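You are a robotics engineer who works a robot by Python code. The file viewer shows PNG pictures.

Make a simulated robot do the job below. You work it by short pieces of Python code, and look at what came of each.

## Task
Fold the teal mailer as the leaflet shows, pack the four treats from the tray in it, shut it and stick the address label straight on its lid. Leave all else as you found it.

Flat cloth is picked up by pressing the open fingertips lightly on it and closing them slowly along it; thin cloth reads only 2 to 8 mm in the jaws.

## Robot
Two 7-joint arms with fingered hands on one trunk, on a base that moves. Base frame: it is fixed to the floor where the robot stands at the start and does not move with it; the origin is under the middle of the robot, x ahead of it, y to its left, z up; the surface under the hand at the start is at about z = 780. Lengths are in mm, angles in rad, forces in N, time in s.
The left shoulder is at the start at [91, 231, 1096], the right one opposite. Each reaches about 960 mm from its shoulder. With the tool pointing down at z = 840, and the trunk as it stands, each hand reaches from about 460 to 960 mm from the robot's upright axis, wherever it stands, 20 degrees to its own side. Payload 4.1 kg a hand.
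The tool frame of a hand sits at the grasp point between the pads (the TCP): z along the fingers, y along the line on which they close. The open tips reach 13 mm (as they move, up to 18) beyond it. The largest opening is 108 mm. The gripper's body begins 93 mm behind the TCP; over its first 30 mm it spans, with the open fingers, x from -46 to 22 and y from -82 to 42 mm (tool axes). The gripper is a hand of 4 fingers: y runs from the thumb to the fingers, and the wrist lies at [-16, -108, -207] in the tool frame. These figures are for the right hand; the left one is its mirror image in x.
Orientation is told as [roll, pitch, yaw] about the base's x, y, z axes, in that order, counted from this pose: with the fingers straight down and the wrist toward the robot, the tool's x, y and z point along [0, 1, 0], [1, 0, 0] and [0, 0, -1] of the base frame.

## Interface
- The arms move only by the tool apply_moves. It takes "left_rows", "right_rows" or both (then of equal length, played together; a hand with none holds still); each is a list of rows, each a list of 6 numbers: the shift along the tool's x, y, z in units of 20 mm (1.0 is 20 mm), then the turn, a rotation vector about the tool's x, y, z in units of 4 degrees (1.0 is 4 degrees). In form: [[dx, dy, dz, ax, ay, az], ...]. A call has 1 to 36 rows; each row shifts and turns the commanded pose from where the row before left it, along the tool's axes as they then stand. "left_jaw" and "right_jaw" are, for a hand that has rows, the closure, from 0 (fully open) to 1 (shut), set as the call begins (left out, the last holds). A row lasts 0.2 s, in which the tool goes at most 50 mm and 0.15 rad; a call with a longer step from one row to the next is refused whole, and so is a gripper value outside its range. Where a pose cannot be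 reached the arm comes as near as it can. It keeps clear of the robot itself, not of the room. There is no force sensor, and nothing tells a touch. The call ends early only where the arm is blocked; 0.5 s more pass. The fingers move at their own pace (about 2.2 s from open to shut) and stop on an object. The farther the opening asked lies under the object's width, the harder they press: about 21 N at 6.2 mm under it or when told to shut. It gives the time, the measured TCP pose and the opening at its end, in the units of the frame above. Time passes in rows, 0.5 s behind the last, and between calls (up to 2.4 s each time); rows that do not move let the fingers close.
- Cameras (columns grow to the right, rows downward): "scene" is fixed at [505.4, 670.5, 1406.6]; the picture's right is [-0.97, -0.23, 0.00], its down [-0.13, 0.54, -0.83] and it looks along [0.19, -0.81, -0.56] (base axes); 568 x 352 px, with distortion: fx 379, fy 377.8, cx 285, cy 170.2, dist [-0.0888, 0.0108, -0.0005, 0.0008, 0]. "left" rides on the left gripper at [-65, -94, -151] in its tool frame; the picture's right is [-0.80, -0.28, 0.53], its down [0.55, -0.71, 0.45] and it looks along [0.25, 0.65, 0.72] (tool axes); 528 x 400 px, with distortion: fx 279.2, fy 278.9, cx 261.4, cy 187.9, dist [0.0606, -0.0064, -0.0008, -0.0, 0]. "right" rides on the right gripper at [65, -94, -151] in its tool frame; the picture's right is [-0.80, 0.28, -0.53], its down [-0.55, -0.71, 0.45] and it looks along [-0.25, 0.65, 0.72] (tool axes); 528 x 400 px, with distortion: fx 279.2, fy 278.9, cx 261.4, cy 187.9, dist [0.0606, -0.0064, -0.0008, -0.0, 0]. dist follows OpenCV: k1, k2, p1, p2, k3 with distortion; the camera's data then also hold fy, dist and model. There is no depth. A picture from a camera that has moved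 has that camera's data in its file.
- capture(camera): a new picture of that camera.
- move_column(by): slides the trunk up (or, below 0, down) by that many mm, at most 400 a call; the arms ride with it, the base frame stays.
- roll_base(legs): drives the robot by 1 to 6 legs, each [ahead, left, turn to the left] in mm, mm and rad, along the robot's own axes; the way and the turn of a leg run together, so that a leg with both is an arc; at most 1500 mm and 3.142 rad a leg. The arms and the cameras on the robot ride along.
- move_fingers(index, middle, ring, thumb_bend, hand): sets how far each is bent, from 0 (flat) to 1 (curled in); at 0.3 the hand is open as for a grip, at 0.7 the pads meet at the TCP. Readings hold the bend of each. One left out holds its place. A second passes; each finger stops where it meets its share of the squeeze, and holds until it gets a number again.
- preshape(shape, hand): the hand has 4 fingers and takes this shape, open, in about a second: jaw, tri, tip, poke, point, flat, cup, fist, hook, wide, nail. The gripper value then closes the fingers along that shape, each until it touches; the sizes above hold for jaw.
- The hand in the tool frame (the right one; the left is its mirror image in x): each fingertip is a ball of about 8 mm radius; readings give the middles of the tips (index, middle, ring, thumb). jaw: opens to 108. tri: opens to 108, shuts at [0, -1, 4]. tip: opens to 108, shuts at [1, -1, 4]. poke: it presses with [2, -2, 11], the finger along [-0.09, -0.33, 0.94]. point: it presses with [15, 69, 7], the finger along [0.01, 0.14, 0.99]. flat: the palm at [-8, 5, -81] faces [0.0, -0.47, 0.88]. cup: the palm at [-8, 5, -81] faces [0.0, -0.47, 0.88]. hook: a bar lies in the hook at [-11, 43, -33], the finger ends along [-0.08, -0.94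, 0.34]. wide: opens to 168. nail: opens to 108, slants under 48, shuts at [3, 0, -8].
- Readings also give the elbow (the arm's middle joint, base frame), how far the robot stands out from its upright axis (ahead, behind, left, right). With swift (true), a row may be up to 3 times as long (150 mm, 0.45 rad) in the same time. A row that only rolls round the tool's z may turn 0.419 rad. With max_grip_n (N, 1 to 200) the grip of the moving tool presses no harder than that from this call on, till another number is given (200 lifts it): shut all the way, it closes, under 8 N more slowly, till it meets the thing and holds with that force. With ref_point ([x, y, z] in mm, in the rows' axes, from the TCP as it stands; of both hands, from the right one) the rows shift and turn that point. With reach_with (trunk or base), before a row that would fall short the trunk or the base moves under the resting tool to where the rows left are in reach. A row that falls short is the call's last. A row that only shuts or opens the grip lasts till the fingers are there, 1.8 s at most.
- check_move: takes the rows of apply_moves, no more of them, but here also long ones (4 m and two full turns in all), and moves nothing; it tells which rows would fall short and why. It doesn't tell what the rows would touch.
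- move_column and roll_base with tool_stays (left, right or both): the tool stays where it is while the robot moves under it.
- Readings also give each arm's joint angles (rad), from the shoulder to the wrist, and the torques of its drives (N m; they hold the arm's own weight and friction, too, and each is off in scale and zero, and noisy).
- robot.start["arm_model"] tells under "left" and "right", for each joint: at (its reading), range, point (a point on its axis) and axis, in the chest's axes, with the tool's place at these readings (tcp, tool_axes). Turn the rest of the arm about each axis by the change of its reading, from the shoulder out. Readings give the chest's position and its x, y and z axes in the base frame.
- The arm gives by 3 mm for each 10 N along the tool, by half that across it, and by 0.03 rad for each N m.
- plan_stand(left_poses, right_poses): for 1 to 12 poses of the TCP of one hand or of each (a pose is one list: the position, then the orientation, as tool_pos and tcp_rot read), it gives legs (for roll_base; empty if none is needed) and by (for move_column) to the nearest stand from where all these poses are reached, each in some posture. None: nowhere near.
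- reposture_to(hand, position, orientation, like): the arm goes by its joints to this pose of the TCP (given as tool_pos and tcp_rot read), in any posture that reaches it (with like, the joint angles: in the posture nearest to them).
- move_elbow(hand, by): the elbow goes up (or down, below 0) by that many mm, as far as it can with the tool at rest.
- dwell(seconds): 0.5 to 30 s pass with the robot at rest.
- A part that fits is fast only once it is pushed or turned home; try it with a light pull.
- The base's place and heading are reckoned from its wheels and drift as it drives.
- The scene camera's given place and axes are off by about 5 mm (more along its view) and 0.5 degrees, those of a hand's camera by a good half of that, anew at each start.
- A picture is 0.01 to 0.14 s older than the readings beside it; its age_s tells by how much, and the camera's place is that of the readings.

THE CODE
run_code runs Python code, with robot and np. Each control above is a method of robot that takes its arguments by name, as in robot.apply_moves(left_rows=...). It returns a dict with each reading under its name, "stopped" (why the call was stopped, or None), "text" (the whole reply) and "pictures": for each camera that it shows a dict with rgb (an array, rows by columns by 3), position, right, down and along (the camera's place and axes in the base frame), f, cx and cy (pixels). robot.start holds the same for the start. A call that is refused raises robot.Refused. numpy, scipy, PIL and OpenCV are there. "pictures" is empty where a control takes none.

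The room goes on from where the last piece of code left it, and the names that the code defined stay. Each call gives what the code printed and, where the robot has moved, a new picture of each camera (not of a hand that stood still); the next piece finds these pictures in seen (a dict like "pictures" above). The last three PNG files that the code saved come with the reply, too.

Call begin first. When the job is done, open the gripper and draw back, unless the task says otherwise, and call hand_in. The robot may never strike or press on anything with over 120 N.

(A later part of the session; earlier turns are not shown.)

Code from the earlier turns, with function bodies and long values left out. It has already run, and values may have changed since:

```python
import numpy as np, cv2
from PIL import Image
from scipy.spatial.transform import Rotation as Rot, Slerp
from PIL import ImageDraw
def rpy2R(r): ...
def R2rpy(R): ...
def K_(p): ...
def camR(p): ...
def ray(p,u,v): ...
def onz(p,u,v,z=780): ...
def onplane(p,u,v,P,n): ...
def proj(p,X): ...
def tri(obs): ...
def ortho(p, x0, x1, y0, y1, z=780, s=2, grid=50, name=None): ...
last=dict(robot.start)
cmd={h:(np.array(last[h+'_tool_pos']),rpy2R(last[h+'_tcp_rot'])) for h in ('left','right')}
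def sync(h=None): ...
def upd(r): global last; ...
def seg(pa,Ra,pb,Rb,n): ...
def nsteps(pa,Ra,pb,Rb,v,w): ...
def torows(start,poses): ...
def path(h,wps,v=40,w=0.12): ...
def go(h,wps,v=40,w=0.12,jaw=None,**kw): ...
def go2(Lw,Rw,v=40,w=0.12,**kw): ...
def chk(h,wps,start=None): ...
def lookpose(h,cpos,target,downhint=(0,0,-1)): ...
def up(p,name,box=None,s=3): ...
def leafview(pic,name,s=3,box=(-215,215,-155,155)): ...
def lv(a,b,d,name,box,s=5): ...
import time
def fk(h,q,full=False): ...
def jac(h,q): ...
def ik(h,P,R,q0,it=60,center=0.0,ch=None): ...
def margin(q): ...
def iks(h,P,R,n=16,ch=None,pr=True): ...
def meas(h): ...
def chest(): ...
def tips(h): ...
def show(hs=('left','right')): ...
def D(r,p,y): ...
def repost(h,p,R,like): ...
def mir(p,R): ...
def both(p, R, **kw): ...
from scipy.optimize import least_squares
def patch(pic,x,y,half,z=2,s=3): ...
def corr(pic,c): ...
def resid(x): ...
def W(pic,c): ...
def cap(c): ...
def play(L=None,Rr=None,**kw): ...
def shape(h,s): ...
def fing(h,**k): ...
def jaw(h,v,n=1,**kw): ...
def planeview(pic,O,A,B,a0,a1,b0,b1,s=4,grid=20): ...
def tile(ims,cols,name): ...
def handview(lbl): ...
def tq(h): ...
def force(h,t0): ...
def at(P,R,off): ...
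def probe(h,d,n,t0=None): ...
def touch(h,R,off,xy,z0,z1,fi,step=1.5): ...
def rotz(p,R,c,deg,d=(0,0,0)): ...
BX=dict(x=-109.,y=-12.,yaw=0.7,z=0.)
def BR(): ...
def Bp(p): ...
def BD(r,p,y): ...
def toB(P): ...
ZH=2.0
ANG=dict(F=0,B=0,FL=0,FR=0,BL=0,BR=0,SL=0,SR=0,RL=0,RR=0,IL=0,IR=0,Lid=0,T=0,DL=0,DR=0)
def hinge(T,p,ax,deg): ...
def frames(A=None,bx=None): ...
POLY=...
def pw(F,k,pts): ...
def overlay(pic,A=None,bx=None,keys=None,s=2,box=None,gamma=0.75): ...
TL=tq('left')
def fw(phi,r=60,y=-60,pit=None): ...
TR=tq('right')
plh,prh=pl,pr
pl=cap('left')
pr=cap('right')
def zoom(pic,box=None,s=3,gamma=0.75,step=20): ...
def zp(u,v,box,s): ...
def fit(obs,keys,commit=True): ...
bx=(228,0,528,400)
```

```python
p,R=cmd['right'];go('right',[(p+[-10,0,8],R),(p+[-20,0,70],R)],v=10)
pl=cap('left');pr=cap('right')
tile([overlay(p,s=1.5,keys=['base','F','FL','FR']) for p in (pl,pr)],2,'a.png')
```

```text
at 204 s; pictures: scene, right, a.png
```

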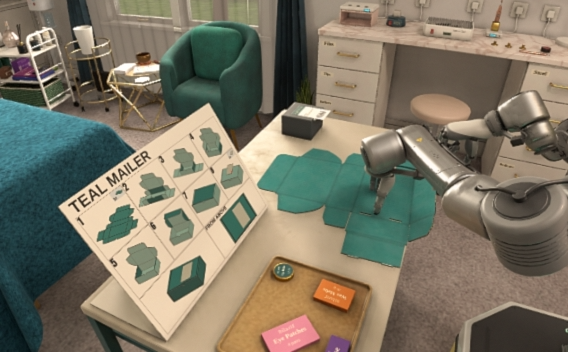

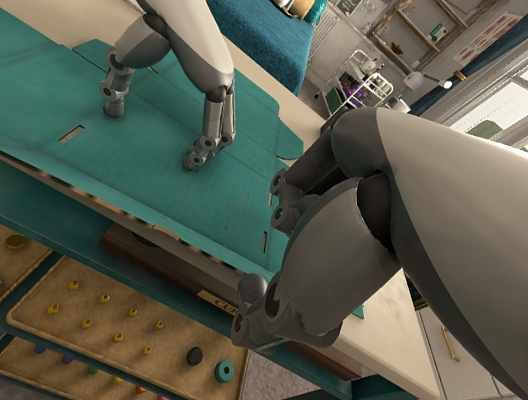

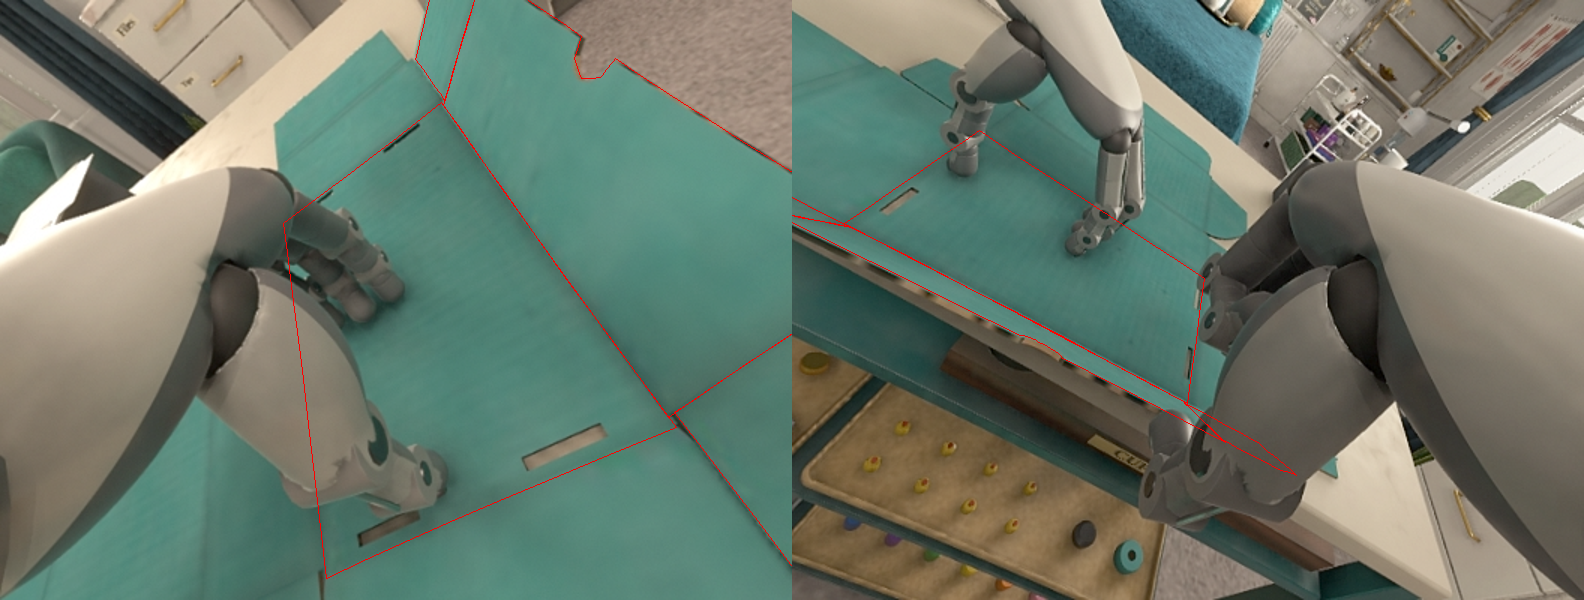

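```python
p,R=cmd['left'];go('left',[(p+[0,0,25],R),(Bp((25,0,36)),BD(0,0,-85))])
go('left',[(Bp((25,0,24)),None)]);TL=tq('left');go('left',[(Bp((25,0,10.5)),None)],v=4);print(force('left',TL))
shape('right','point');upd(robot.dwell(seconds=2));print(last['right_fingertips'])
PT=np.array(last['right_fingertips'][0])
def fw(phi,r=57,y=-24,pit=-20):
    a=np.radians(phi);P=np.array([-71.5-r*np.cos(a)-9.5*np.sin(a),y,ZH+r*np.sin(a)-9.5*np.cos(a)])
    return at(Bp(P),BD(0,pit,0),PT)
go('right',[at(Bp((-160,-24,100)),BD(0,-30,0),PT),at(Bp((-155,-24,33)),BD(0,-45,0),PT)])
pl=cap('left');pr=cap('right')
tile([overlay(p,s=1.5,keys=['base','F','FL','FR']) for p in (pl,pr)],2,'a.png');show()
```

```text
[-1.09455517 -0.37066548  8.98833626]
[[14.7, 67.5, -0.2], [-11.6, -8.1, -60.6], [-27.0, -10.1, -68.8], [11.7, 34.1, -28.7]]
left pos [-75.8 -11.9  16. ] rpy [  0.3  -0.6 -81.6] err [ 0.9 -1.2  5.5] [-0.5 -0.4 -0.3] w 77.5 elb [-313.  344.  293.] q [ 0.91  0.49 -1.13  1.45  1.31 -0.86 -0.48]
right pos [-302.3  -62.6  -14. ] rpy [  0.2 -45.2   3.3] err [-0.9  1.2  0.9] [ 0.1 -0.2 -0.2] w 103.7 elb [-674. -379.  130.] q [-0.11  0.44 -1.12  1.69 -1.51 -1.02  1.87]
t 212.3 stopped None
at 212 s; pictures: scene, right, left, a.png
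```

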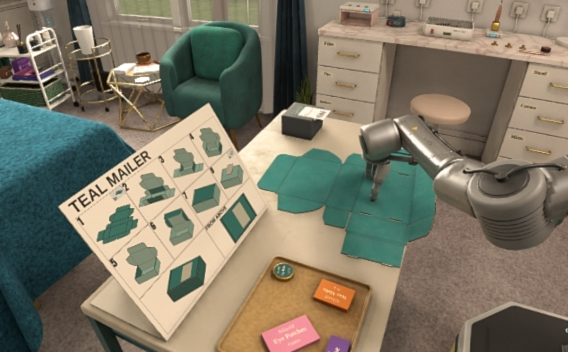

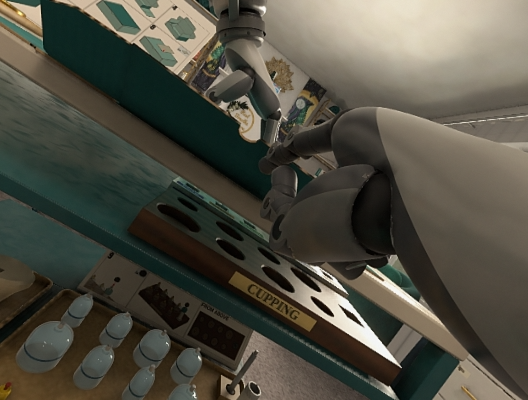

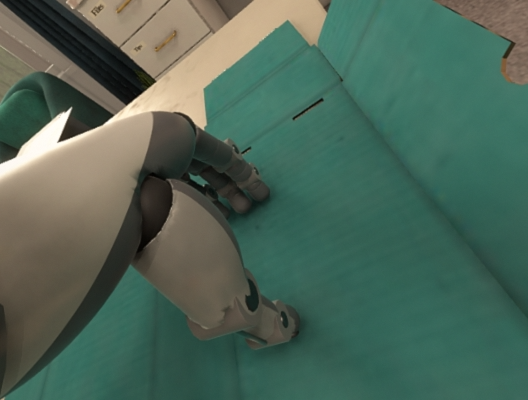

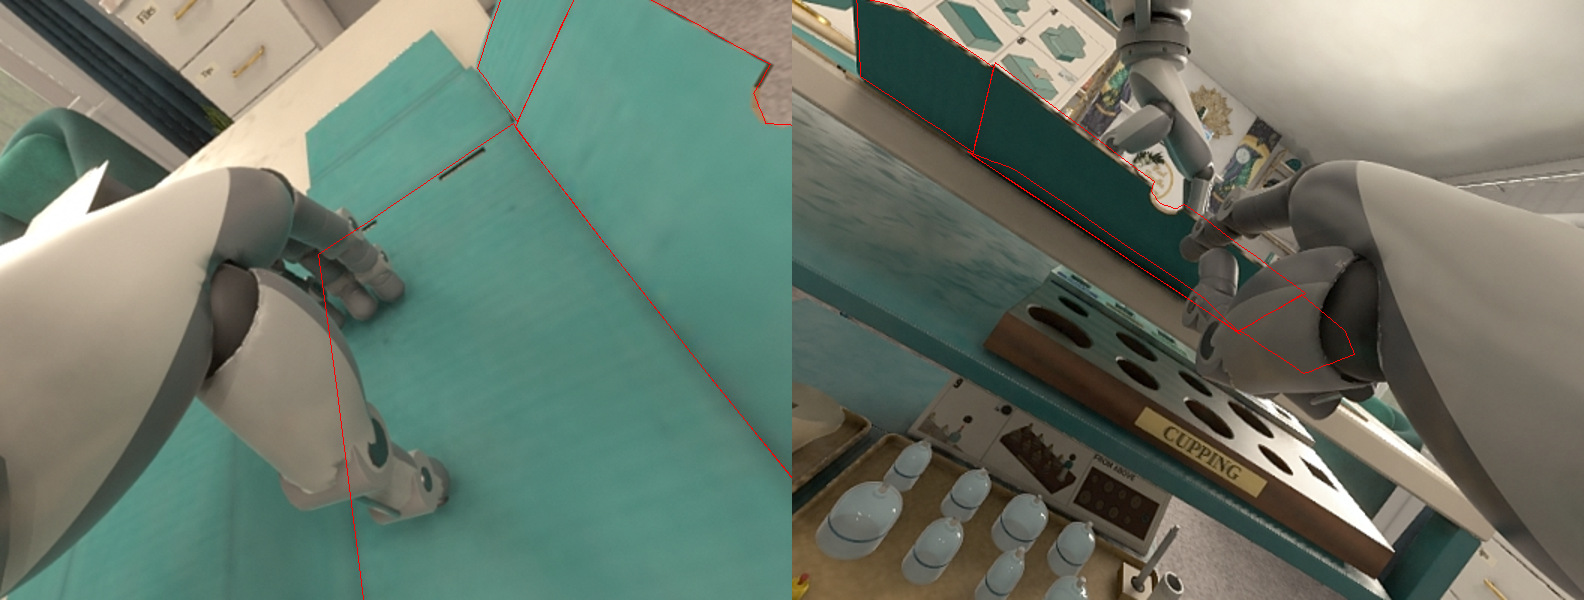

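```python
def fwp(a,r=56): return fw(a,r=r,pit=np.interp(a,[40,100,140],[-45,-22,-15]))
go('right',[fwp(a) for a in np.arange(40,126,5)],v=8);print(force('left',TL).round(1),last['right_fingertips'][0],toB(tips('right')[0]).round(1))
plh=cap('left');prh=cap('right')
tile([overlay(p,dict(F=120),s=1.5,keys=['base','F','FL','FR']) for p in (plh,prh)],2,'a.png')
```

```text
[ 1.  -0.6 10.8] [16.2, 68.5, 0.3] [-50.7 -21.4  55.1]
at 217 s; pictures: scene, right, a.png
```

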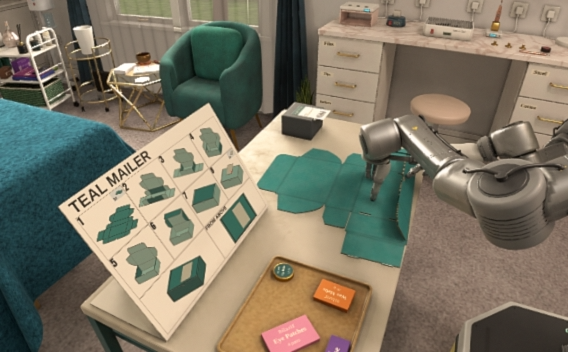

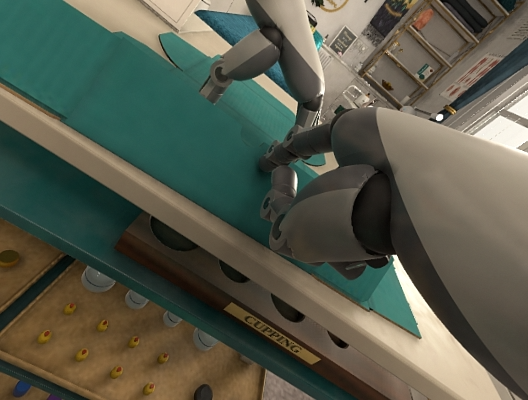

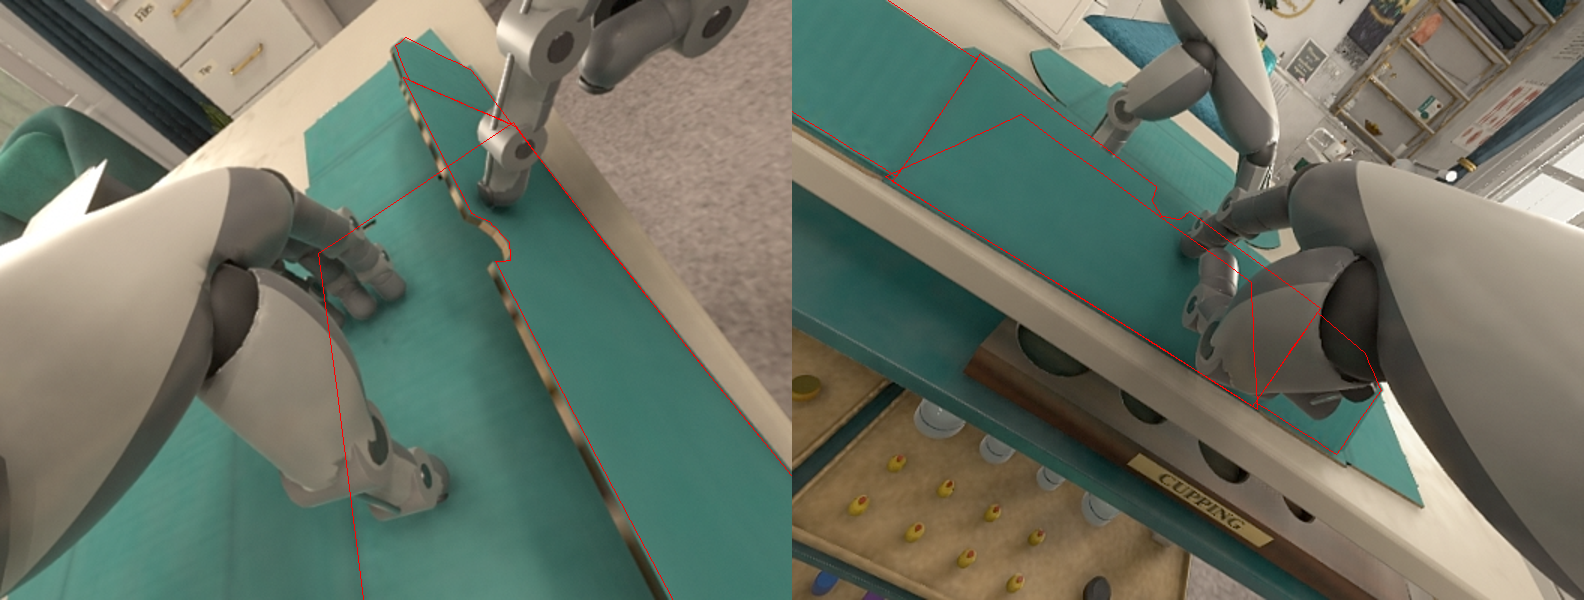

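```python
go('right',[fwp(a) for a in np.arange(120,54,-5)],v=8)
pl=cap('left');pr=cap('right')
tile([overlay(p,dict(F=80),s=1.5,keys=['base','F','FL','FR']) for p in (pl,pr)],2,'a.png')
```

```text
at 221 s; pictures: scene, right, a.png
```

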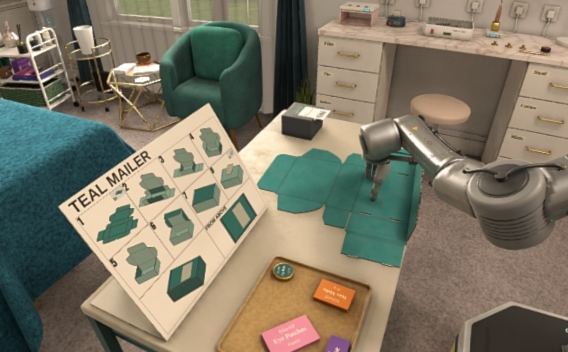

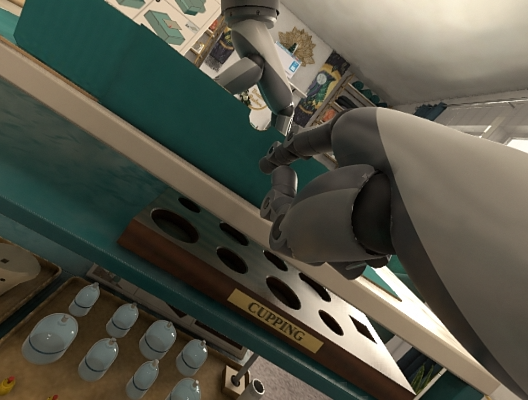

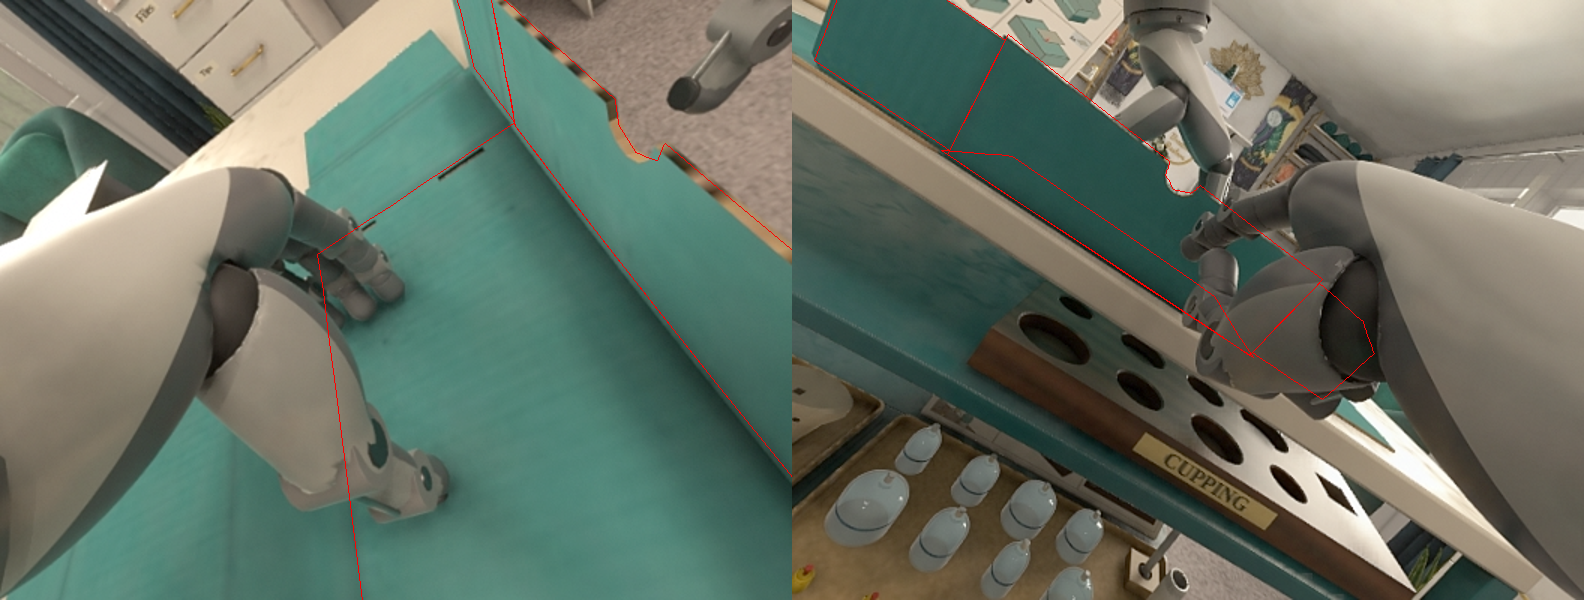

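```python
go('right',[fwp(a) for a in list(np.arange(60,131,5))+[134]],v=8)
plh=cap('left')
go('right',[fwp(a) for a in np.arange(130,64,-5)],v=8)
p,R=cmd['right'];go('right',[(p+[-20,-30,90],R)])
pl=cap('left');pr=cap('right')
tile([overlay(plh,dict(F=130),s=1.5,keys=['base','F','FL','FR']),overlay(pl,dict(F=90),s=1.5,keys=['base','F','FL','FR'])],2,'a.png')
```

```text
at 229 s; pictures: scene, right, a.png
```

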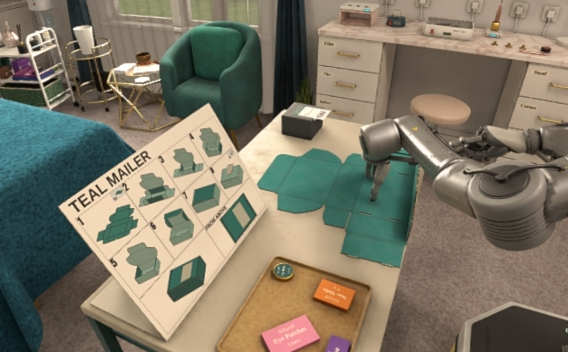

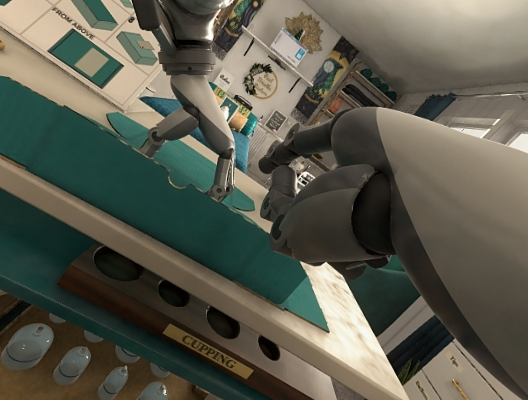

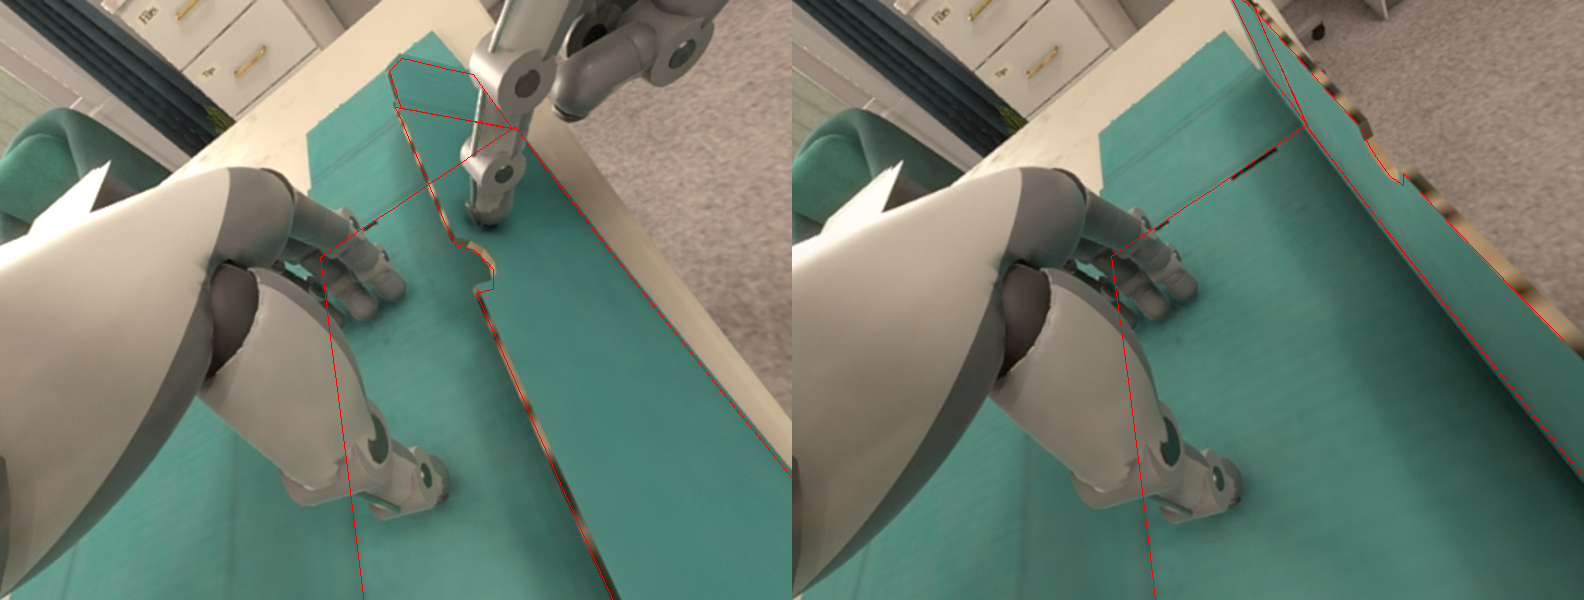

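```python
ANG['F']=89.5
def chain(x,pts,r): 
    xs=np.broadcast_to(x,len(pts));rs=np.broadcast_to(r,len(pts));out=[]
    for i in range(len(pts)-1):
        a=np.array([xs[i],*pts[i],rs[i]],float);b=np.array([xs[i+1],*pts[i+1],rs[i+1]],float)
        n=int(np.ceil(np.linalg.norm(a[:3]-b[:3])/7))
        out+=[a+(b-a)*t for t in np.linspace(0,1,n+1)]
    return np.array(out)
FR=[11,10,9,8];TRr=[18,14,11,8.5]
CUR=[(38,-82),(38,-31),(4,-33),(-6,-52)]
SH={'open':dict(i=(9,[(24,-88),(40,-40),(50,-12),(61,4)]),m=[(38,-82),(67,-43),(69,-13),(62,4)],t=([0,-3,-5,-7],[(-30,-100),(-44,-54),(-50,-19),(-60,2)])),
'shut':dict(i=(9,[(26,-88),(26,-37),(18,-10),(8,4)]),m=[(38,-82),(45,-32),(24,-10),(8,4)],t=([0,0,0,1],[(-30,-100),(-40,-52),(-24,-18),(-9,3)])),
'point':dict(i=([9,11,13,15],[(24,-88),(49,-45),(60,-17),(68,0)]),m=CUR,t=([0,5,9,11],[(-28,-100),(-28,-53),(7,-32),(35,-29)])),
'poke':dict(i=([9,6,4,2],[(26,-88),(21,-36),(13,-9),(3,3)]),m=CUR,t=([0,3,5,7],[(-30,-100),(-44,-54),(-22,-28),(-1,-43)])),
'nail':dict(i=([9,5,2,0],[(26,-88),(52,-42),(40,-16),(28,-8)]),m=CUR,t=([0,0,0,-1],[(-30,-100),(-46,-54),(-49,-18),(-29,-9)])),
'nailc':dict(i=(7,[(26,-88),(22,-36),(-8,-33),(-14,-50)]),m=CUR,t=([0,0,0,-1],[(-30,-100),(-46,-54),(-49,-18),(-29,-9)])),
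'tipopen':dict(i=([9,6,4,2],[(24,-88),(37,-38),(45,-10),(58,4)]),m=CUR,t=([0,-3,-5,-7],[(-30,-100),(-44,-54),(-47,-18),(-57,4)])),
'tipshut':dict(i=([9,6,4,2],[(26,-88),(26,-37),(18,-10),(8,4)]),m=CUR,t=([0,0,0,1],[(-30,-100),(-40,-52),(-24,-18),(-9,3)]))}
def handmodel(sh):
    if isinstance(sh,(int,float)): sh=('open','shut',sh)
    if isinstance(sh,tuple):
        A,B,t=SH[sh[0]],SH[sh[1]],sh[2];L=lambda a,b:(1-t)*np.array(a,float)+t*np.array(b,float)
        S=dict(i=(L(A['i'][0],B['i'][0]),L(A['i'][1],B['i'][1])),m=L(A['m'],B['m']),t=(L(A['t'][0],B['t'][0]),L(A['t'][1],B['t'][1])))
    else: S=SH[sh]
    return {'index':chain(*S['i'],FR),'middle':chain(-10,S['m'],FR),'ring':chain(-28,np.array(S['m'])+[0,-4],FR),'thumb':chain(*S['t'],TRr),
     'palm':np.vstack([chain(x,[(-45,-128),(-5,-112),(24,-92)],[20,18,14]) for x in (4,-14,-31)]),
     'wrist':np.vstack([chain(-16,[(-62,-146),(-75,-163),(-108,-207)],[32,45,64])]),'cam':np.array([[65,-94,-151,18.]])}
def polydist(P,poly):
    poly=np.array(poly,float);a=poly;b=np.roll(poly,-1,0);q=P[:,None,:2]
    t=np.clip(((q-a)*(b-a)).sum(2)/((b-a)**2).sum(1),0,1);d=np.linalg.norm(q-(a+t[...,None]*(b-a)),axis=2).min(1)
    x,y=P[:,0:1],P[:,1:2]
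    with np.errstate(all='ignore'): ins=(((a[:,1]>y)!=(b[:,1]>y))&(x<(b[:,0]-a[:,0])*(y-a[:,1])/(b[:,1]-a[:,1])+a[:,0])).sum(1)%2==1
    return np.hypot(np.where(ins,0,d),P[:,2])
def boxdist(P,lo,hi): return np.linalg.norm(np.maximum(np.maximum(np.array(lo)-P,P-np.array(hi)),0),axis=1)
OBST={'table':((-190,-395,-60),(365,610,0)),'disp':((185,-325,0),(305,-200,75)),'tray':((-172,312,0),(48,575,42))}
def handpts(h,pose,sh):
    out={}
    for k,v in handmodel(sh).items():
        v=v.copy()
        if h=='left': v[:,0]*=-1
        out[k]=(pose[0]+v[:,:3]@pose[1].T,v[:,3])
    return out
def clear(h,pose,sh,A=None,bx=None,lim=10,other=None):
    F=frames(A,bx);res=[]
    oth=None
    if other: 
        o=handpts('left' if h=='right' else 'right',*other);oth=(np.vstack([a for a,b in o.values()]),np.concatenate([b for a,b in o.values()]))
    for k,(P,r) in handpts(h,pose,sh).items():
        for n in POLY:
            d=(polydist((P-F[n][:3,3])@F[n][:3,:3],POLY[n])-r-1.5).min()
            if d<lim: res.append((round(float(d)),k,n))
        for n,(lo,hi) in OBST.items():
            d=(boxdist(P,lo,hi)-r).min()
            if d<lim: res.append((round(float(d)),k,n))
        Q=P-[165,168,0];u=np.array([.5,0,.866]);Lp=np.c_[Q@u,Q[:,1],Q@np.array([-.866,0,.5])]
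        d=(polydist(Lp,[(0,0),(305,0),(305,425),(0,425)])-r).min()
        if d<lim+10: res.append((round(float(d)),k,'leaflet'))
        if oth:
            d=(np.linalg.norm(P[:,None]-oth[0],axis=2)-r[:,None]-oth[1]).min()
            if d<lim: res.append((round(float(d)),k,'other'))
    return ' '.join(f'{k}/{n}:{d}' for d,k,n in sorted(res))
p,R=cmd['left'];go('left',[(p+[0,0,40],R),((-90,200,170),BD(0,0,-40))],jaw=0)
shape('right','jaw');upd(robot.dwell(seconds=2));print(last['right_fingertips'])
P=(Bp((-71.5,-35,52)),BD(0,0,0));print(clear('right',P,0.6),'|',clear('right',P,1.0))
go('right',[(Bp((-71.5,-35,130)),BD(0,0,0)),P],jaw=0.6)
jaw('right',1.0,max_grip_n=15);upd(robot.dwell(seconds=0.5));show();print(last['right_fingertips'])
tile([overlay(cap(h),s=1.5) for h in ('left','right')],2,'a.png')
```

```text
[[8.5, 61.3, 3.1], [-10.6, 62.4, 4.5], [-28.2, 62.3, 0.2], [-7.6, -61.7, 2.1]]
 | index/F:-1 middle/F:-1 ring/F:-1 thumb/F:-1
left pos [-89.8 201.2 171.1] rpy [  0.3   0.  -36.4] err [0.2 1.2 1.1] [ 0.2 -0.2 -0.1] w 104.2 elb [-409.  519.  354.] q [ 0.71  1.02 -0.85  2.07  0.9  -1.05  0.5 ]
right pos [-174.3  -52.2   51.5] rpy [ 0.  -0.1  3.8] err [-3.6 -0.4 -0.5] [ 0.  -0.1  0.2] w 1.7 elb [-496. -306.  134.] q [ 0.32  0.25 -0.83  1.96 -0.09 -1.55  0.88]
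t 239.6 stopped None
[[7.1, 4.2, 1.9], [-9.6, 3.6, 4.0], [-27.8, 1.4, 0.9], [0.6, -9.4, 2.6]]
at 240 s; pictures: scene, right, left, a.png
```

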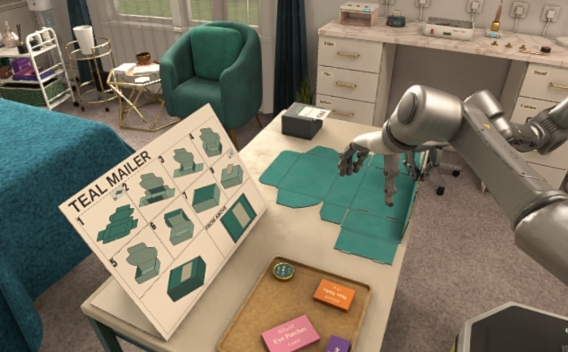

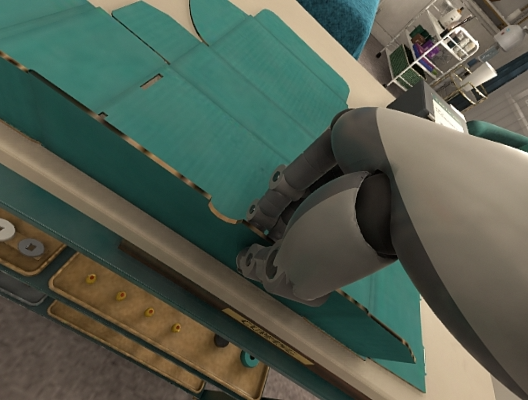

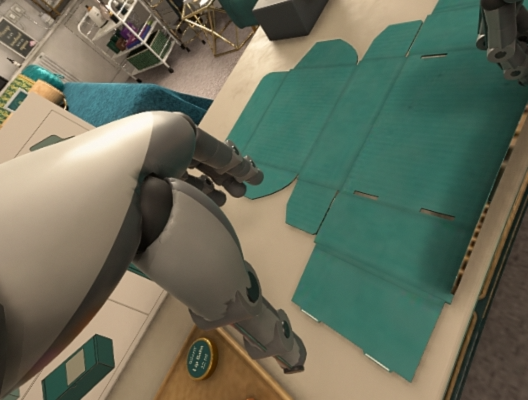

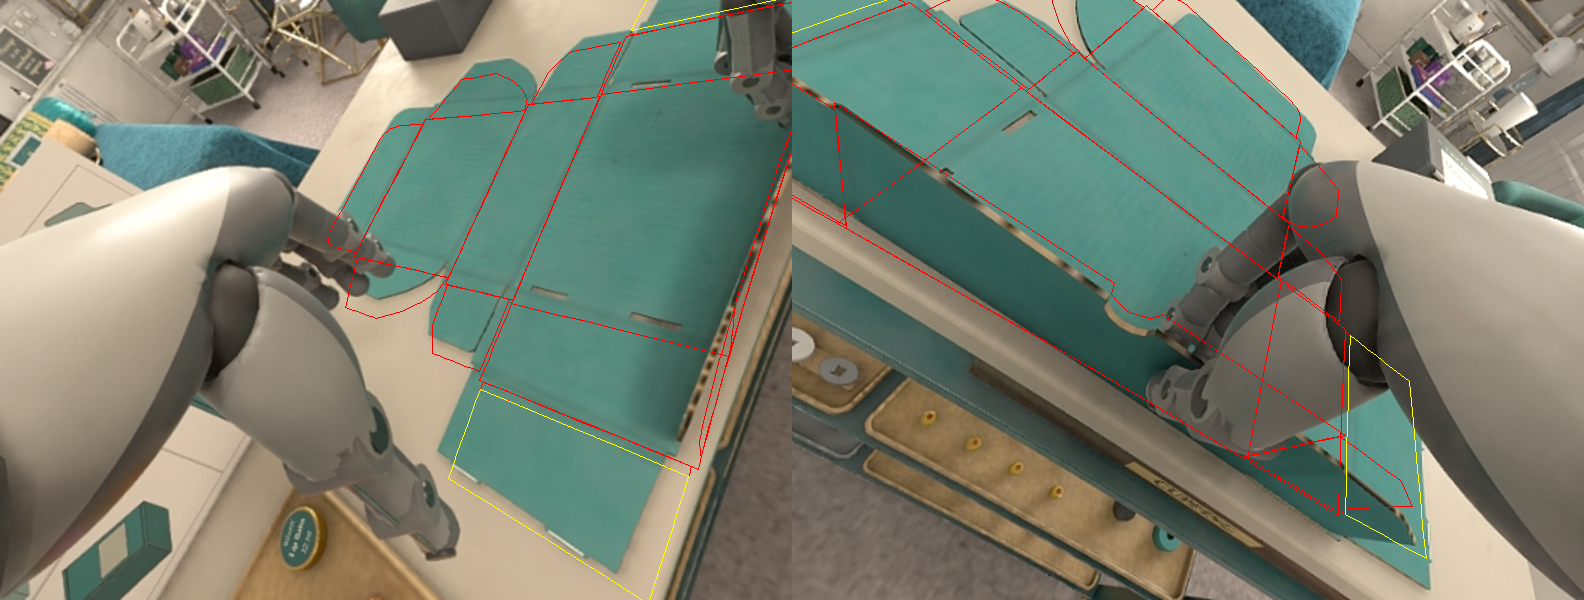

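```python
pl=W(seen['left'],'left')
fit([(pl,'base',(38,107.5,1),(366,195)),(pl,'base',(-38,107.5,1),(437,213)),(pl,'base',(38,-107.5,1),(433,56))],['x','y','yaw'])
p,R=cmd['right'];T=rotz(p,R,(BX['x'],BX['y'],0),-BX['yaw'],(-153-BX['x'],-15-BX['y'],0))
go('right',[T],v=8);BX.update(x=-153,y=-15,yaw=0)
tile([overlay(cap(h),s=1.5) for h in ('left','right')],2,'a.png')
```

```text
{'x': -100.6, 'y': -20.3, 'yaw': 0.4} res 0.6
at 242 s; pictures: scene, right, a.png
```

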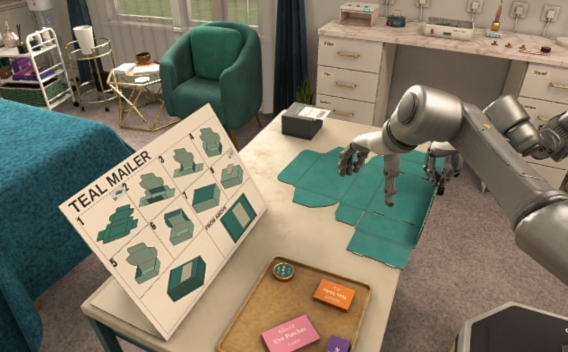

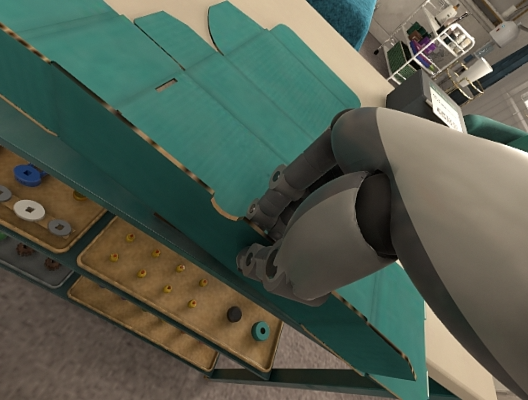

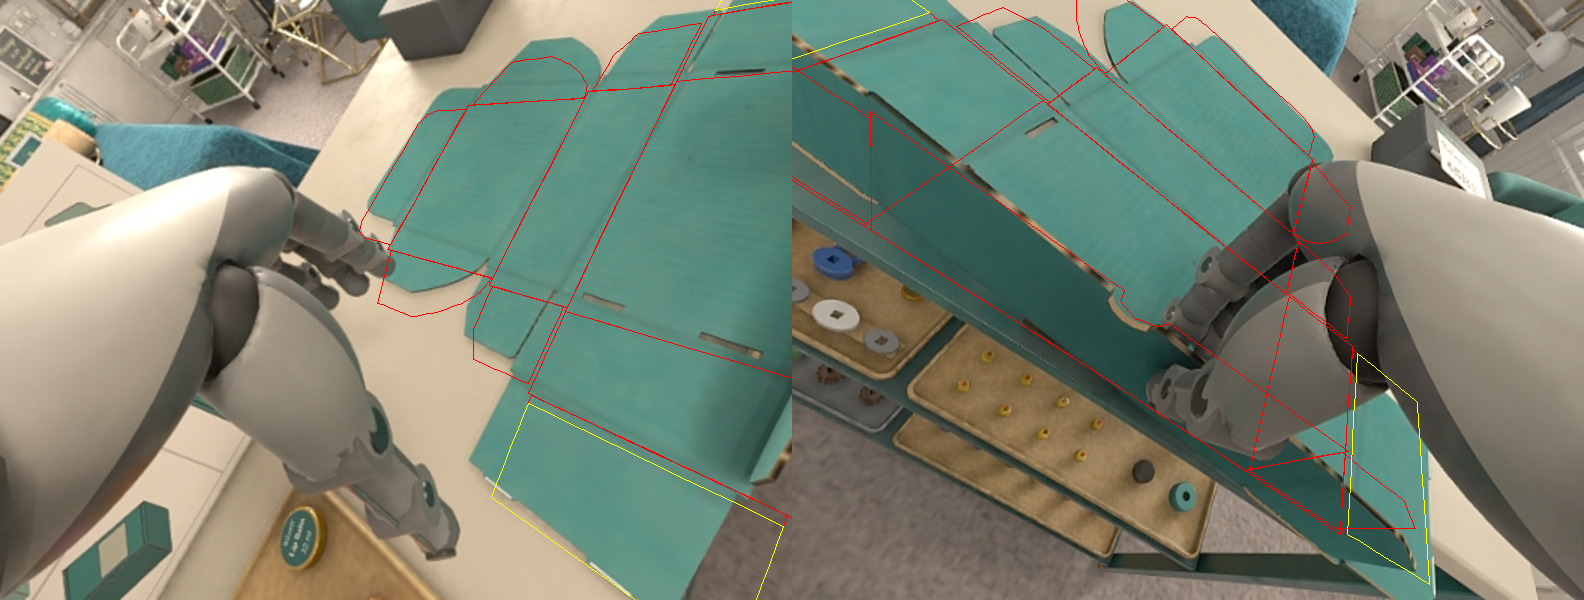

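```python
from scipy import ndimage as ndi
CUT={'F':[1,2,3,4,5,6],'B':[],'base':[],'Lid':[],'T':[0,1,2,3,4,5,6]}
for k in 'LR':
    CUT['F'+k]=CUT['B'+k]=[0,1,2,3];CUT['S'+k]=[0,2];CUT['R'+k]=[];CUT['I'+k]=[0,1,2];CUT['D'+k]=[0,1,2,3,4,5]
SAMP={}
for k,es in CUT.items():
    P=np.array(POLY[k],float);o=[]
    for e in es:
        a,b=P[e],P[(e+1)%len(P)];n=max(1,int(np.linalg.norm(b-a)/5));o+=[a+(b-a)*(i+.5)/n for i in range(n)]
    if o: SAMP[k]=np.array(o)
SAMP['base']=np.array([(sx*x,sy*y) for sx in(1,-1) for sy in (1,-1) for x in np.arange(24,53,4.) for y in (105,110)]+[(sx*x,sy*107.5) for sx in(1,-1) for sy in (1,-1) for x in (23,53)]*2,float)
HS={'left':0.,'right':0.}
def tealDT(pic):
    if 'dt' not in pic:
        im=cv2.resize(pic['rgb'],None,fx=2,fy=2,interpolation=cv2.INTER_CUBIC).astype(float)
        t=(im[...,1]-im[...,0])/(im.sum(2)+10);m=ndi.binary_opening(t>0.065,iterations=1)
        e=m^ndi.binary_erosion(m,border_value=1);pic['dt']=ndi.distance_transform_edt(~e)/2;pic['mask']=m
    return pic['dt']
def visible(pic,X,F,own,sph):
    o=pic['position'];d=X-o;L=np.linalg.norm(d,axis=1);d=d/L[:,None];v=np.ones(len(X),bool)
    for n in POLY:
        if n==own: continue
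        T=F[n];ol=(o-T[:3,3])@T[:3,:3];dl=d@T[:3,:3]
        with np.errstate(all='ignore'): t=-ol[2]/dl[:,2]
        ok=(t>0)&(t<L-4)
        if ok.any():
            Q=ol+dl[ok]*t[ok,None];Q[:,2]=0;v[np.where(ok)[0][polydist(Q,POLY[n])<1e-6]]=False
    C,r=sph;t=d@(C-o).T;dd=np.sqrt(np.maximum(((C-o)**2).sum(1)-t**2,0));v&=~((dd<r+2)&(t>20)&(t<L[:,None])).any(1)
    uv=proj(pic,X);H,Wd=pic['rgb'].shape[:2]
    return v&(uv[:,0]>3)&(uv[:,1]>3)&(uv[:,0]<Wd-4)&(uv[:,1]<H-4)
def spheres():
    o=[v for h in ('left','right') for k,v in handpts(h,meas(h),HS[h]).items() if k!='cam']
    cp,cR=chest()
    for h in ('left','right'):
        pts=fk(h,last[h+'_joint angles'],True)[2]@cR.T+cp
        for a,b in ((pts[5],pts[3]),(pts[3],pts[1])): o.append((a+np.linspace(0,1,12)[:,None]*(b-a),np.full(12,62.)))
    return np.vstack([a for a,b in o]),np.concatenate([b for a,b in o])
def snap(c):
    p=cap(c);p['sph']=spheres();return p
def autofit(pics,keys,use=None,spread=None,nst=6,commit=True):
    def un(x): return {k:v for k,v in zip(keys,x) if k in ANG},{k:v for k,v in zip(keys,x) if k not in ANG}
    x0=np.array([ANG[k] if k in ANG else BX.get(k,0) for k in keys],float)
    sp=np.array([(spread or {}).get(k,8 if k in ANG else (2 if k in('yaw','pitch','roll') else 5)) for k in keys],float)
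    def sel(x):
        F=frames(*un(x));return [(p,k,S[visible(p,pw(F,k,S),F,k,p['sph'])]) for p in pics for k,S in SAMP.items() if use is None or k in use]
    def f(x,S):
        F=frames(*un(x));r=[]
        for p,k,s in S:
            if len(s): uv=(proj(p,pw(F,k,s))+0.5)*2-0.5;r.append(ndi.map_coordinates(tealDT(p),[uv[:,1],uv[:,0]],order=1,mode='nearest'))
        return np.r_[np.concatenate(r),(x-x0)/sp*0.5]
    rng=np.random.default_rng(0);S=sel(x0);best=None
    for i in range(nst):
        x=x0+(rng.normal(size=len(x0))*sp if i else 0)
        for sc in (6,1.5): x=least_squares(f,x,args=(S,),loss='cauchy',f_scale=sc,diff_step=None,x_scale=sp,max_nfev=25).x
        c=np.log1p((f(x,S)/1.5)**2).mean()
        if best is None or c<best[0]: best=(c,x)
    x=best[1];S=sel(x);x=least_squares(f,x,args=(S,),loss='cauchy',f_scale=1.0,x_scale=sp,max_nfev=25).x
    r=f(x,S);print({k:round(float(v),1) for k,v in zip(keys,x)},'n',len(r),'inl',round(float((r<1.5).mean()),2))
    if commit: A,b=un(x);ANG.update(A);BX.update(b)
HS.update(left=0.,right=1.);t=time.time()
ps=[snap('left'),snap('right')];autofit(ps,['x','y','yaw','F']);print(time.time()-t)
tile([overlay(p,s=1.5) for p in ps],2,'a.png')
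```

```text
{'x': -150.8, 'y': -20.1, 'yaw': -5.0, 'F': 83.7} n 644 inl 0.74
5.118634939193726
at 242 s; pictures: a.png
```

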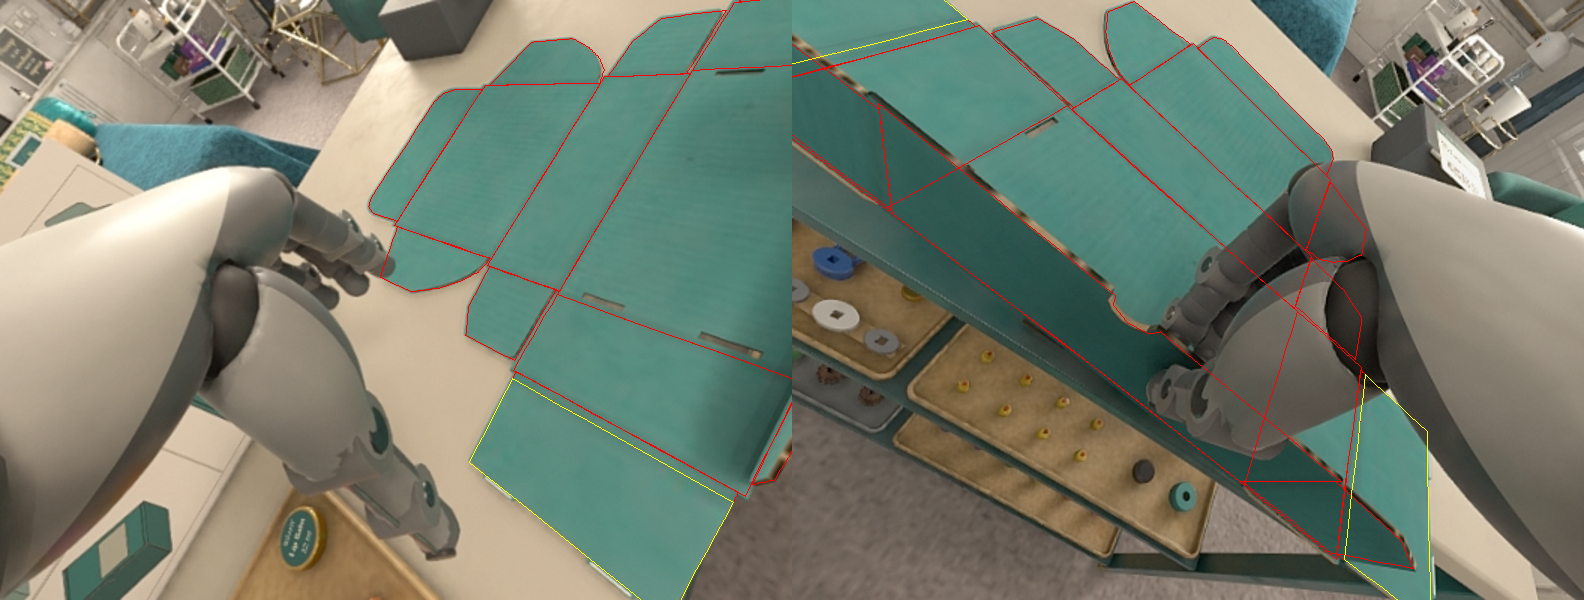

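```python
p,R=cmd['right'];T=rotz(p,R,(BX['x'],BX['y'],0),5.5,(-3,3,0))
go('right',[T],v=4,w=0.03);BX.update(x=-154,y=-17,yaw=0)
jaw('right',0.6);p,R=cmd['right'];go('right',[(p+[0,0,60],R),((-130,-190,170),D(0,0,35))],max_grip_n=200);HS['right']=0.6
ps=[snap('left'),snap('right')];autofit(ps,['x','y','yaw','F'])
tile([overlay(p,s=1.2) for p in ps],2,'a.png')
```

```text
{'x': -153.0, 'y': -21.7, 'yaw': -3.6, 'F': 85.9} n 716 inl 0.73
at 247 s; pictures: scene, right, a.png
```

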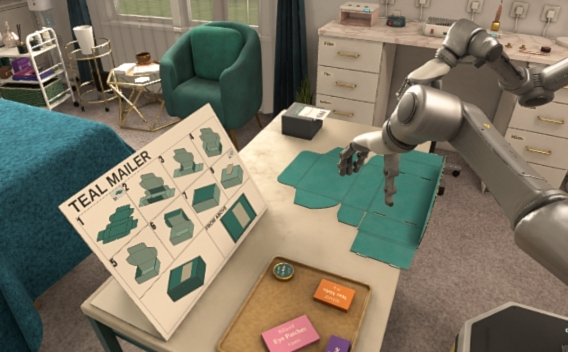

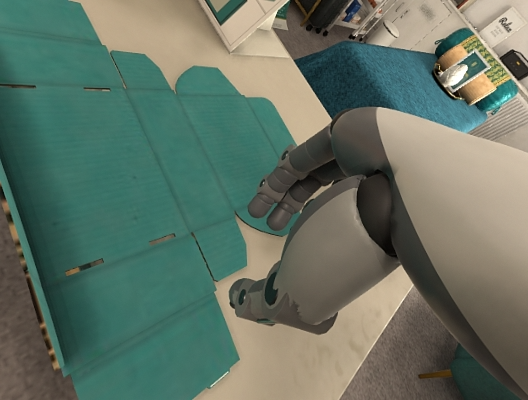

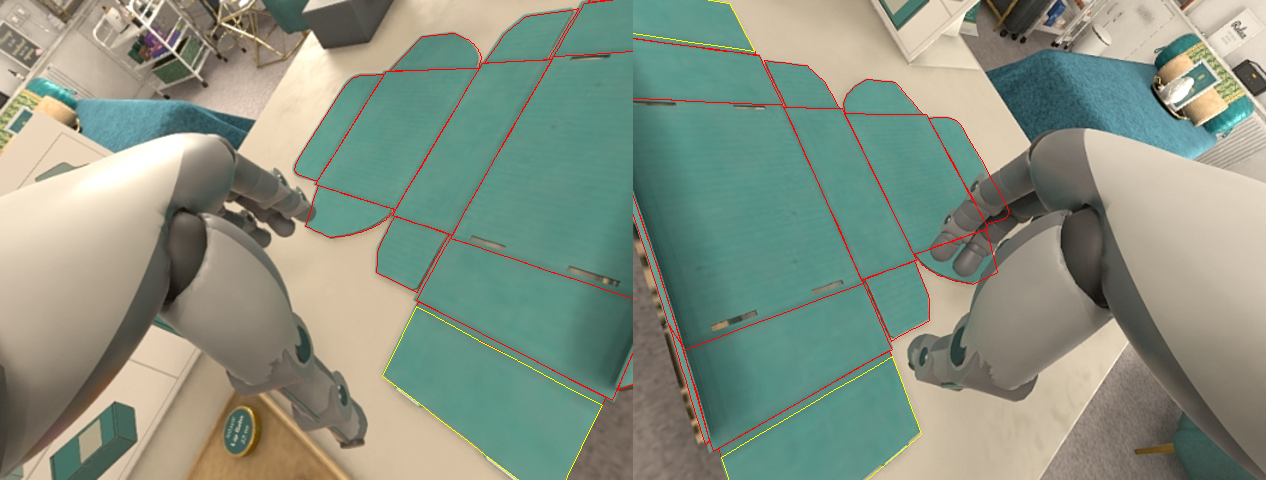

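```python
B0=dict(BX)
def revbx(th,b=None):
    b=b or B0;Q=Rot.from_euler('z',b['yaw'],degrees=True).as_matrix();a=np.radians(th)
    c=np.array([b['x'],b['y'],0])+Q@np.array([71.5-71.5*np.cos(a),0,71.5*np.sin(a)])
    return dict(x=c[0],y=c[1],z=c[2],yaw=b['yaw'],pitch=th)
PTR=np.array([14.7,68,0.]);PTL=np.array([-14.7,68,0.])
HOLD=at(Bp((104,-45,11)),BD(0,-15,97),PTR)
def lift(th,r=125,y=-35):
    a=np.radians(th);P=np.array([71.5-r*np.cos(a)-9.5*np.sin(a),y,ZH+r*np.sin(a)-9.5*np.cos(a)])
    return at(Bp(P),BD(0,np.interp(th,[0,90],[-65,-35]),-10),PTL)
for th in (0,20,40,60,75,85,90):
    print(th,'R:',clear('right',HOLD,'point',dict(B=th),revbx(th)),' L:',clear('left',lift(th),'point',dict(B=th),revbx(th),other=(HOLD,'point')))
c0,cR0=chest()
for dz in (-100,-170):
    ch=(c0+[0,0,dz],cR0);print(dz)
    iks('right',*HOLD,n=8,ch=ch)
    for th in (0,45,85): iks('left',*lift(th),n=8,ch=ch);print()
```

```text
0 R: index/B:0 index/table:3  L: index/F:-1 index/base:-1
20 R: index/B:0 index/table:3  L: index/base:0 index/F:3
40 R: index/B:0 index/table:3  L: index/base:0 index/F:6
60 R: index/B:-1 index/table:3  L: index/base:0 index/F:9
75 R: index/B:-1 index/table:3  L: index/base:0
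85 R: cam/IR:-3 index/B:0 index/table:3  L: index/base:0
90 R: cam/IR:-13 index/B:0 index/table:3 wrist/FR:10  L: index/base:0
-100
right [ 0.93  0.64 -1.04  0.82 -0.94  1.19  1.46] m 0.79 elb [-319. -399.  226.] wr [  -8. -295.  165.]
right [ 1.57  0.53 -2.38  0.89 -2.65 -1.03 -2.08] m 0.19 elb [-242. -306.  404.] wr [  -8. -295.  165.]
right [ 1.41 -0.14  1.9   0.86 -0.68 -1.83 -2.15] m 0.18 elb [-266. -129.  297.] wr [  -8. -295.  165.]
left [-0.22  0.12 -0.85  1.82  1.14  0.58 -1.28] m 0.53 elb [-703.  261.    6.] wr [-456.   39.  -80.]

left [-0.01  0.23 -0.97  1.9  -1.24 -0.78  1.33] m 0.61 elb [-624.  302.    6.] wr [-436.   39.   82.]
left [-0.5  -0.37 -0.37  1.9  -2.13  0.17  1.67] m 0.03 elb [-765.   81.   57.] wr [-436.   39.   82.]

left [ 0.32  0.23 -0.98  2.04 -0.62 -1.19  0.98] m 0.47 elb [-495.  293.   31.] wr [-354.   33.  186.]
left [ 2.    0.06 -2.28  2.08 -2.76  1.57 -0.35] m 0.1 elb [-278.   80.  510.] wr [-354.   33.  186.]

-170
right [ 0.98  0.72 -1.    0.96 -0.96  1.21  1.6 ] m 0.79 elb [-316. -421.  187.] wr [  -8. -295.  165.]
right [ 1.71  0.61 -2.39  1.03 -2.66 -1.02 -2.03] m 0.18 elb [-249. -317.  397.] wr [  -8. -295.  165.]
right [ 1.58 -0.13  2.05  0.98 -0.86 -1.89 -2.18] m 0.12 elb [-259. -111.  284.] wr [  -8. -295.  165.]
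left [ 0.18  0.39 -1.21  1.67 -1.64 -1.06  1.93] m 0.79 elb [-555.  353.  -43.] wr [-456.   39.  -80.]
left [-0.42 -0.09 -0.67  2.04  1.07  0.2  -1.41] m 0.32 elb [-767.  180.  -44.] wr [-456.   39.  -80.]

left [ 0.11  0.25 -1.05  2.09 -1.04 -1.    1.12] m 0.43 elb [-578.  305.  -59.] wr [-436.   39.   82.]
left [ 2.08 -0.32 -2.39  2.13 -2.54  1.92  0.02] m 0.09 elb [-347.  -38.  395.] wr [-436.   39.   82.]

left [ 0.38  0.14 -0.9   2.16 -0.53 -1.35  0.79] m 0.35 elb [-472.  256.  -33.] wr [-354.   33.  186.]
left [ 2.11  0.23 -2.16  2.19 -2.72  1.52 -0.48] m 0.14 elb [-285.  123.  502.] wr [-354.   33.  186.]
at 247 s; pictures: none, as the robot has not moved
```

```python
shape('right','jaw');shape('right','point');shape('left','point');upd(robot.move_column(by=-60));sync();upd(robot.dwell(seconds=1))
print(last['right_fingertips'],last['left_fingertips']);HS.update(left='point',right='point')
RH=BD(0,-15,101)
def hold(z): return at(Bp((104,-45,z)),RH,PTR)
print(chk('right',[(cmd['right'][0]+[40,0,0],BD(0,-10,70)),hold(80),hold(6)]))
wl=[((-280,120,170),BD(0,-30,-20)),at(Bp((-140,-35,60)),BD(0,-55,-10),PTL),at(Bp((-115,-35,-22)),BD(0,-65,-10),PTL),lift(-5)]
print(chk('left',wl+[lift(a) for a in (0,30,60,85)]))
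for w in wl: print(clear('left',w,'point'))
```

```text
[[14.6, 67.3, 0.2], [-11.0, -8.1, -60.9], [-27.4, -10.9, -68.5], [11.2, 34.2, -30.1]] [[-14.9, 67.2, 0.2], [11.0, -7.7, -61.4], [26.5, -10.0, -67.2], [-11.5, 33.8, -28.6]]
every row is in reach
right fingertips at the last pose, as now bent (base frame): [[465.0, -261.0, 785.0], [487.0, -351.0, 824.0], [502.0, -357.0, 830.0], [467.0, -301.0, 804.0]]
left hand would fall short: row 1, 2 (row 1: joint 3, 4 at its end (1 is at the shoulder); short by 38.0 mm and 0.105 rad; another posture of the arm reaches the last pose; with reach_with the robot looks for a place from which the rows are in reach)
left fingertips at the last pose, as now bent (base frame): [[416.0, -238.0, 906.0], [338.0, -175.0, 910.0], [339.0, -158.0, 913.0], [377.0, -217.0, 908.0]]



index/table:9 index/F:10 index/base:10
at 254 s; pictures: scene, right, left
```

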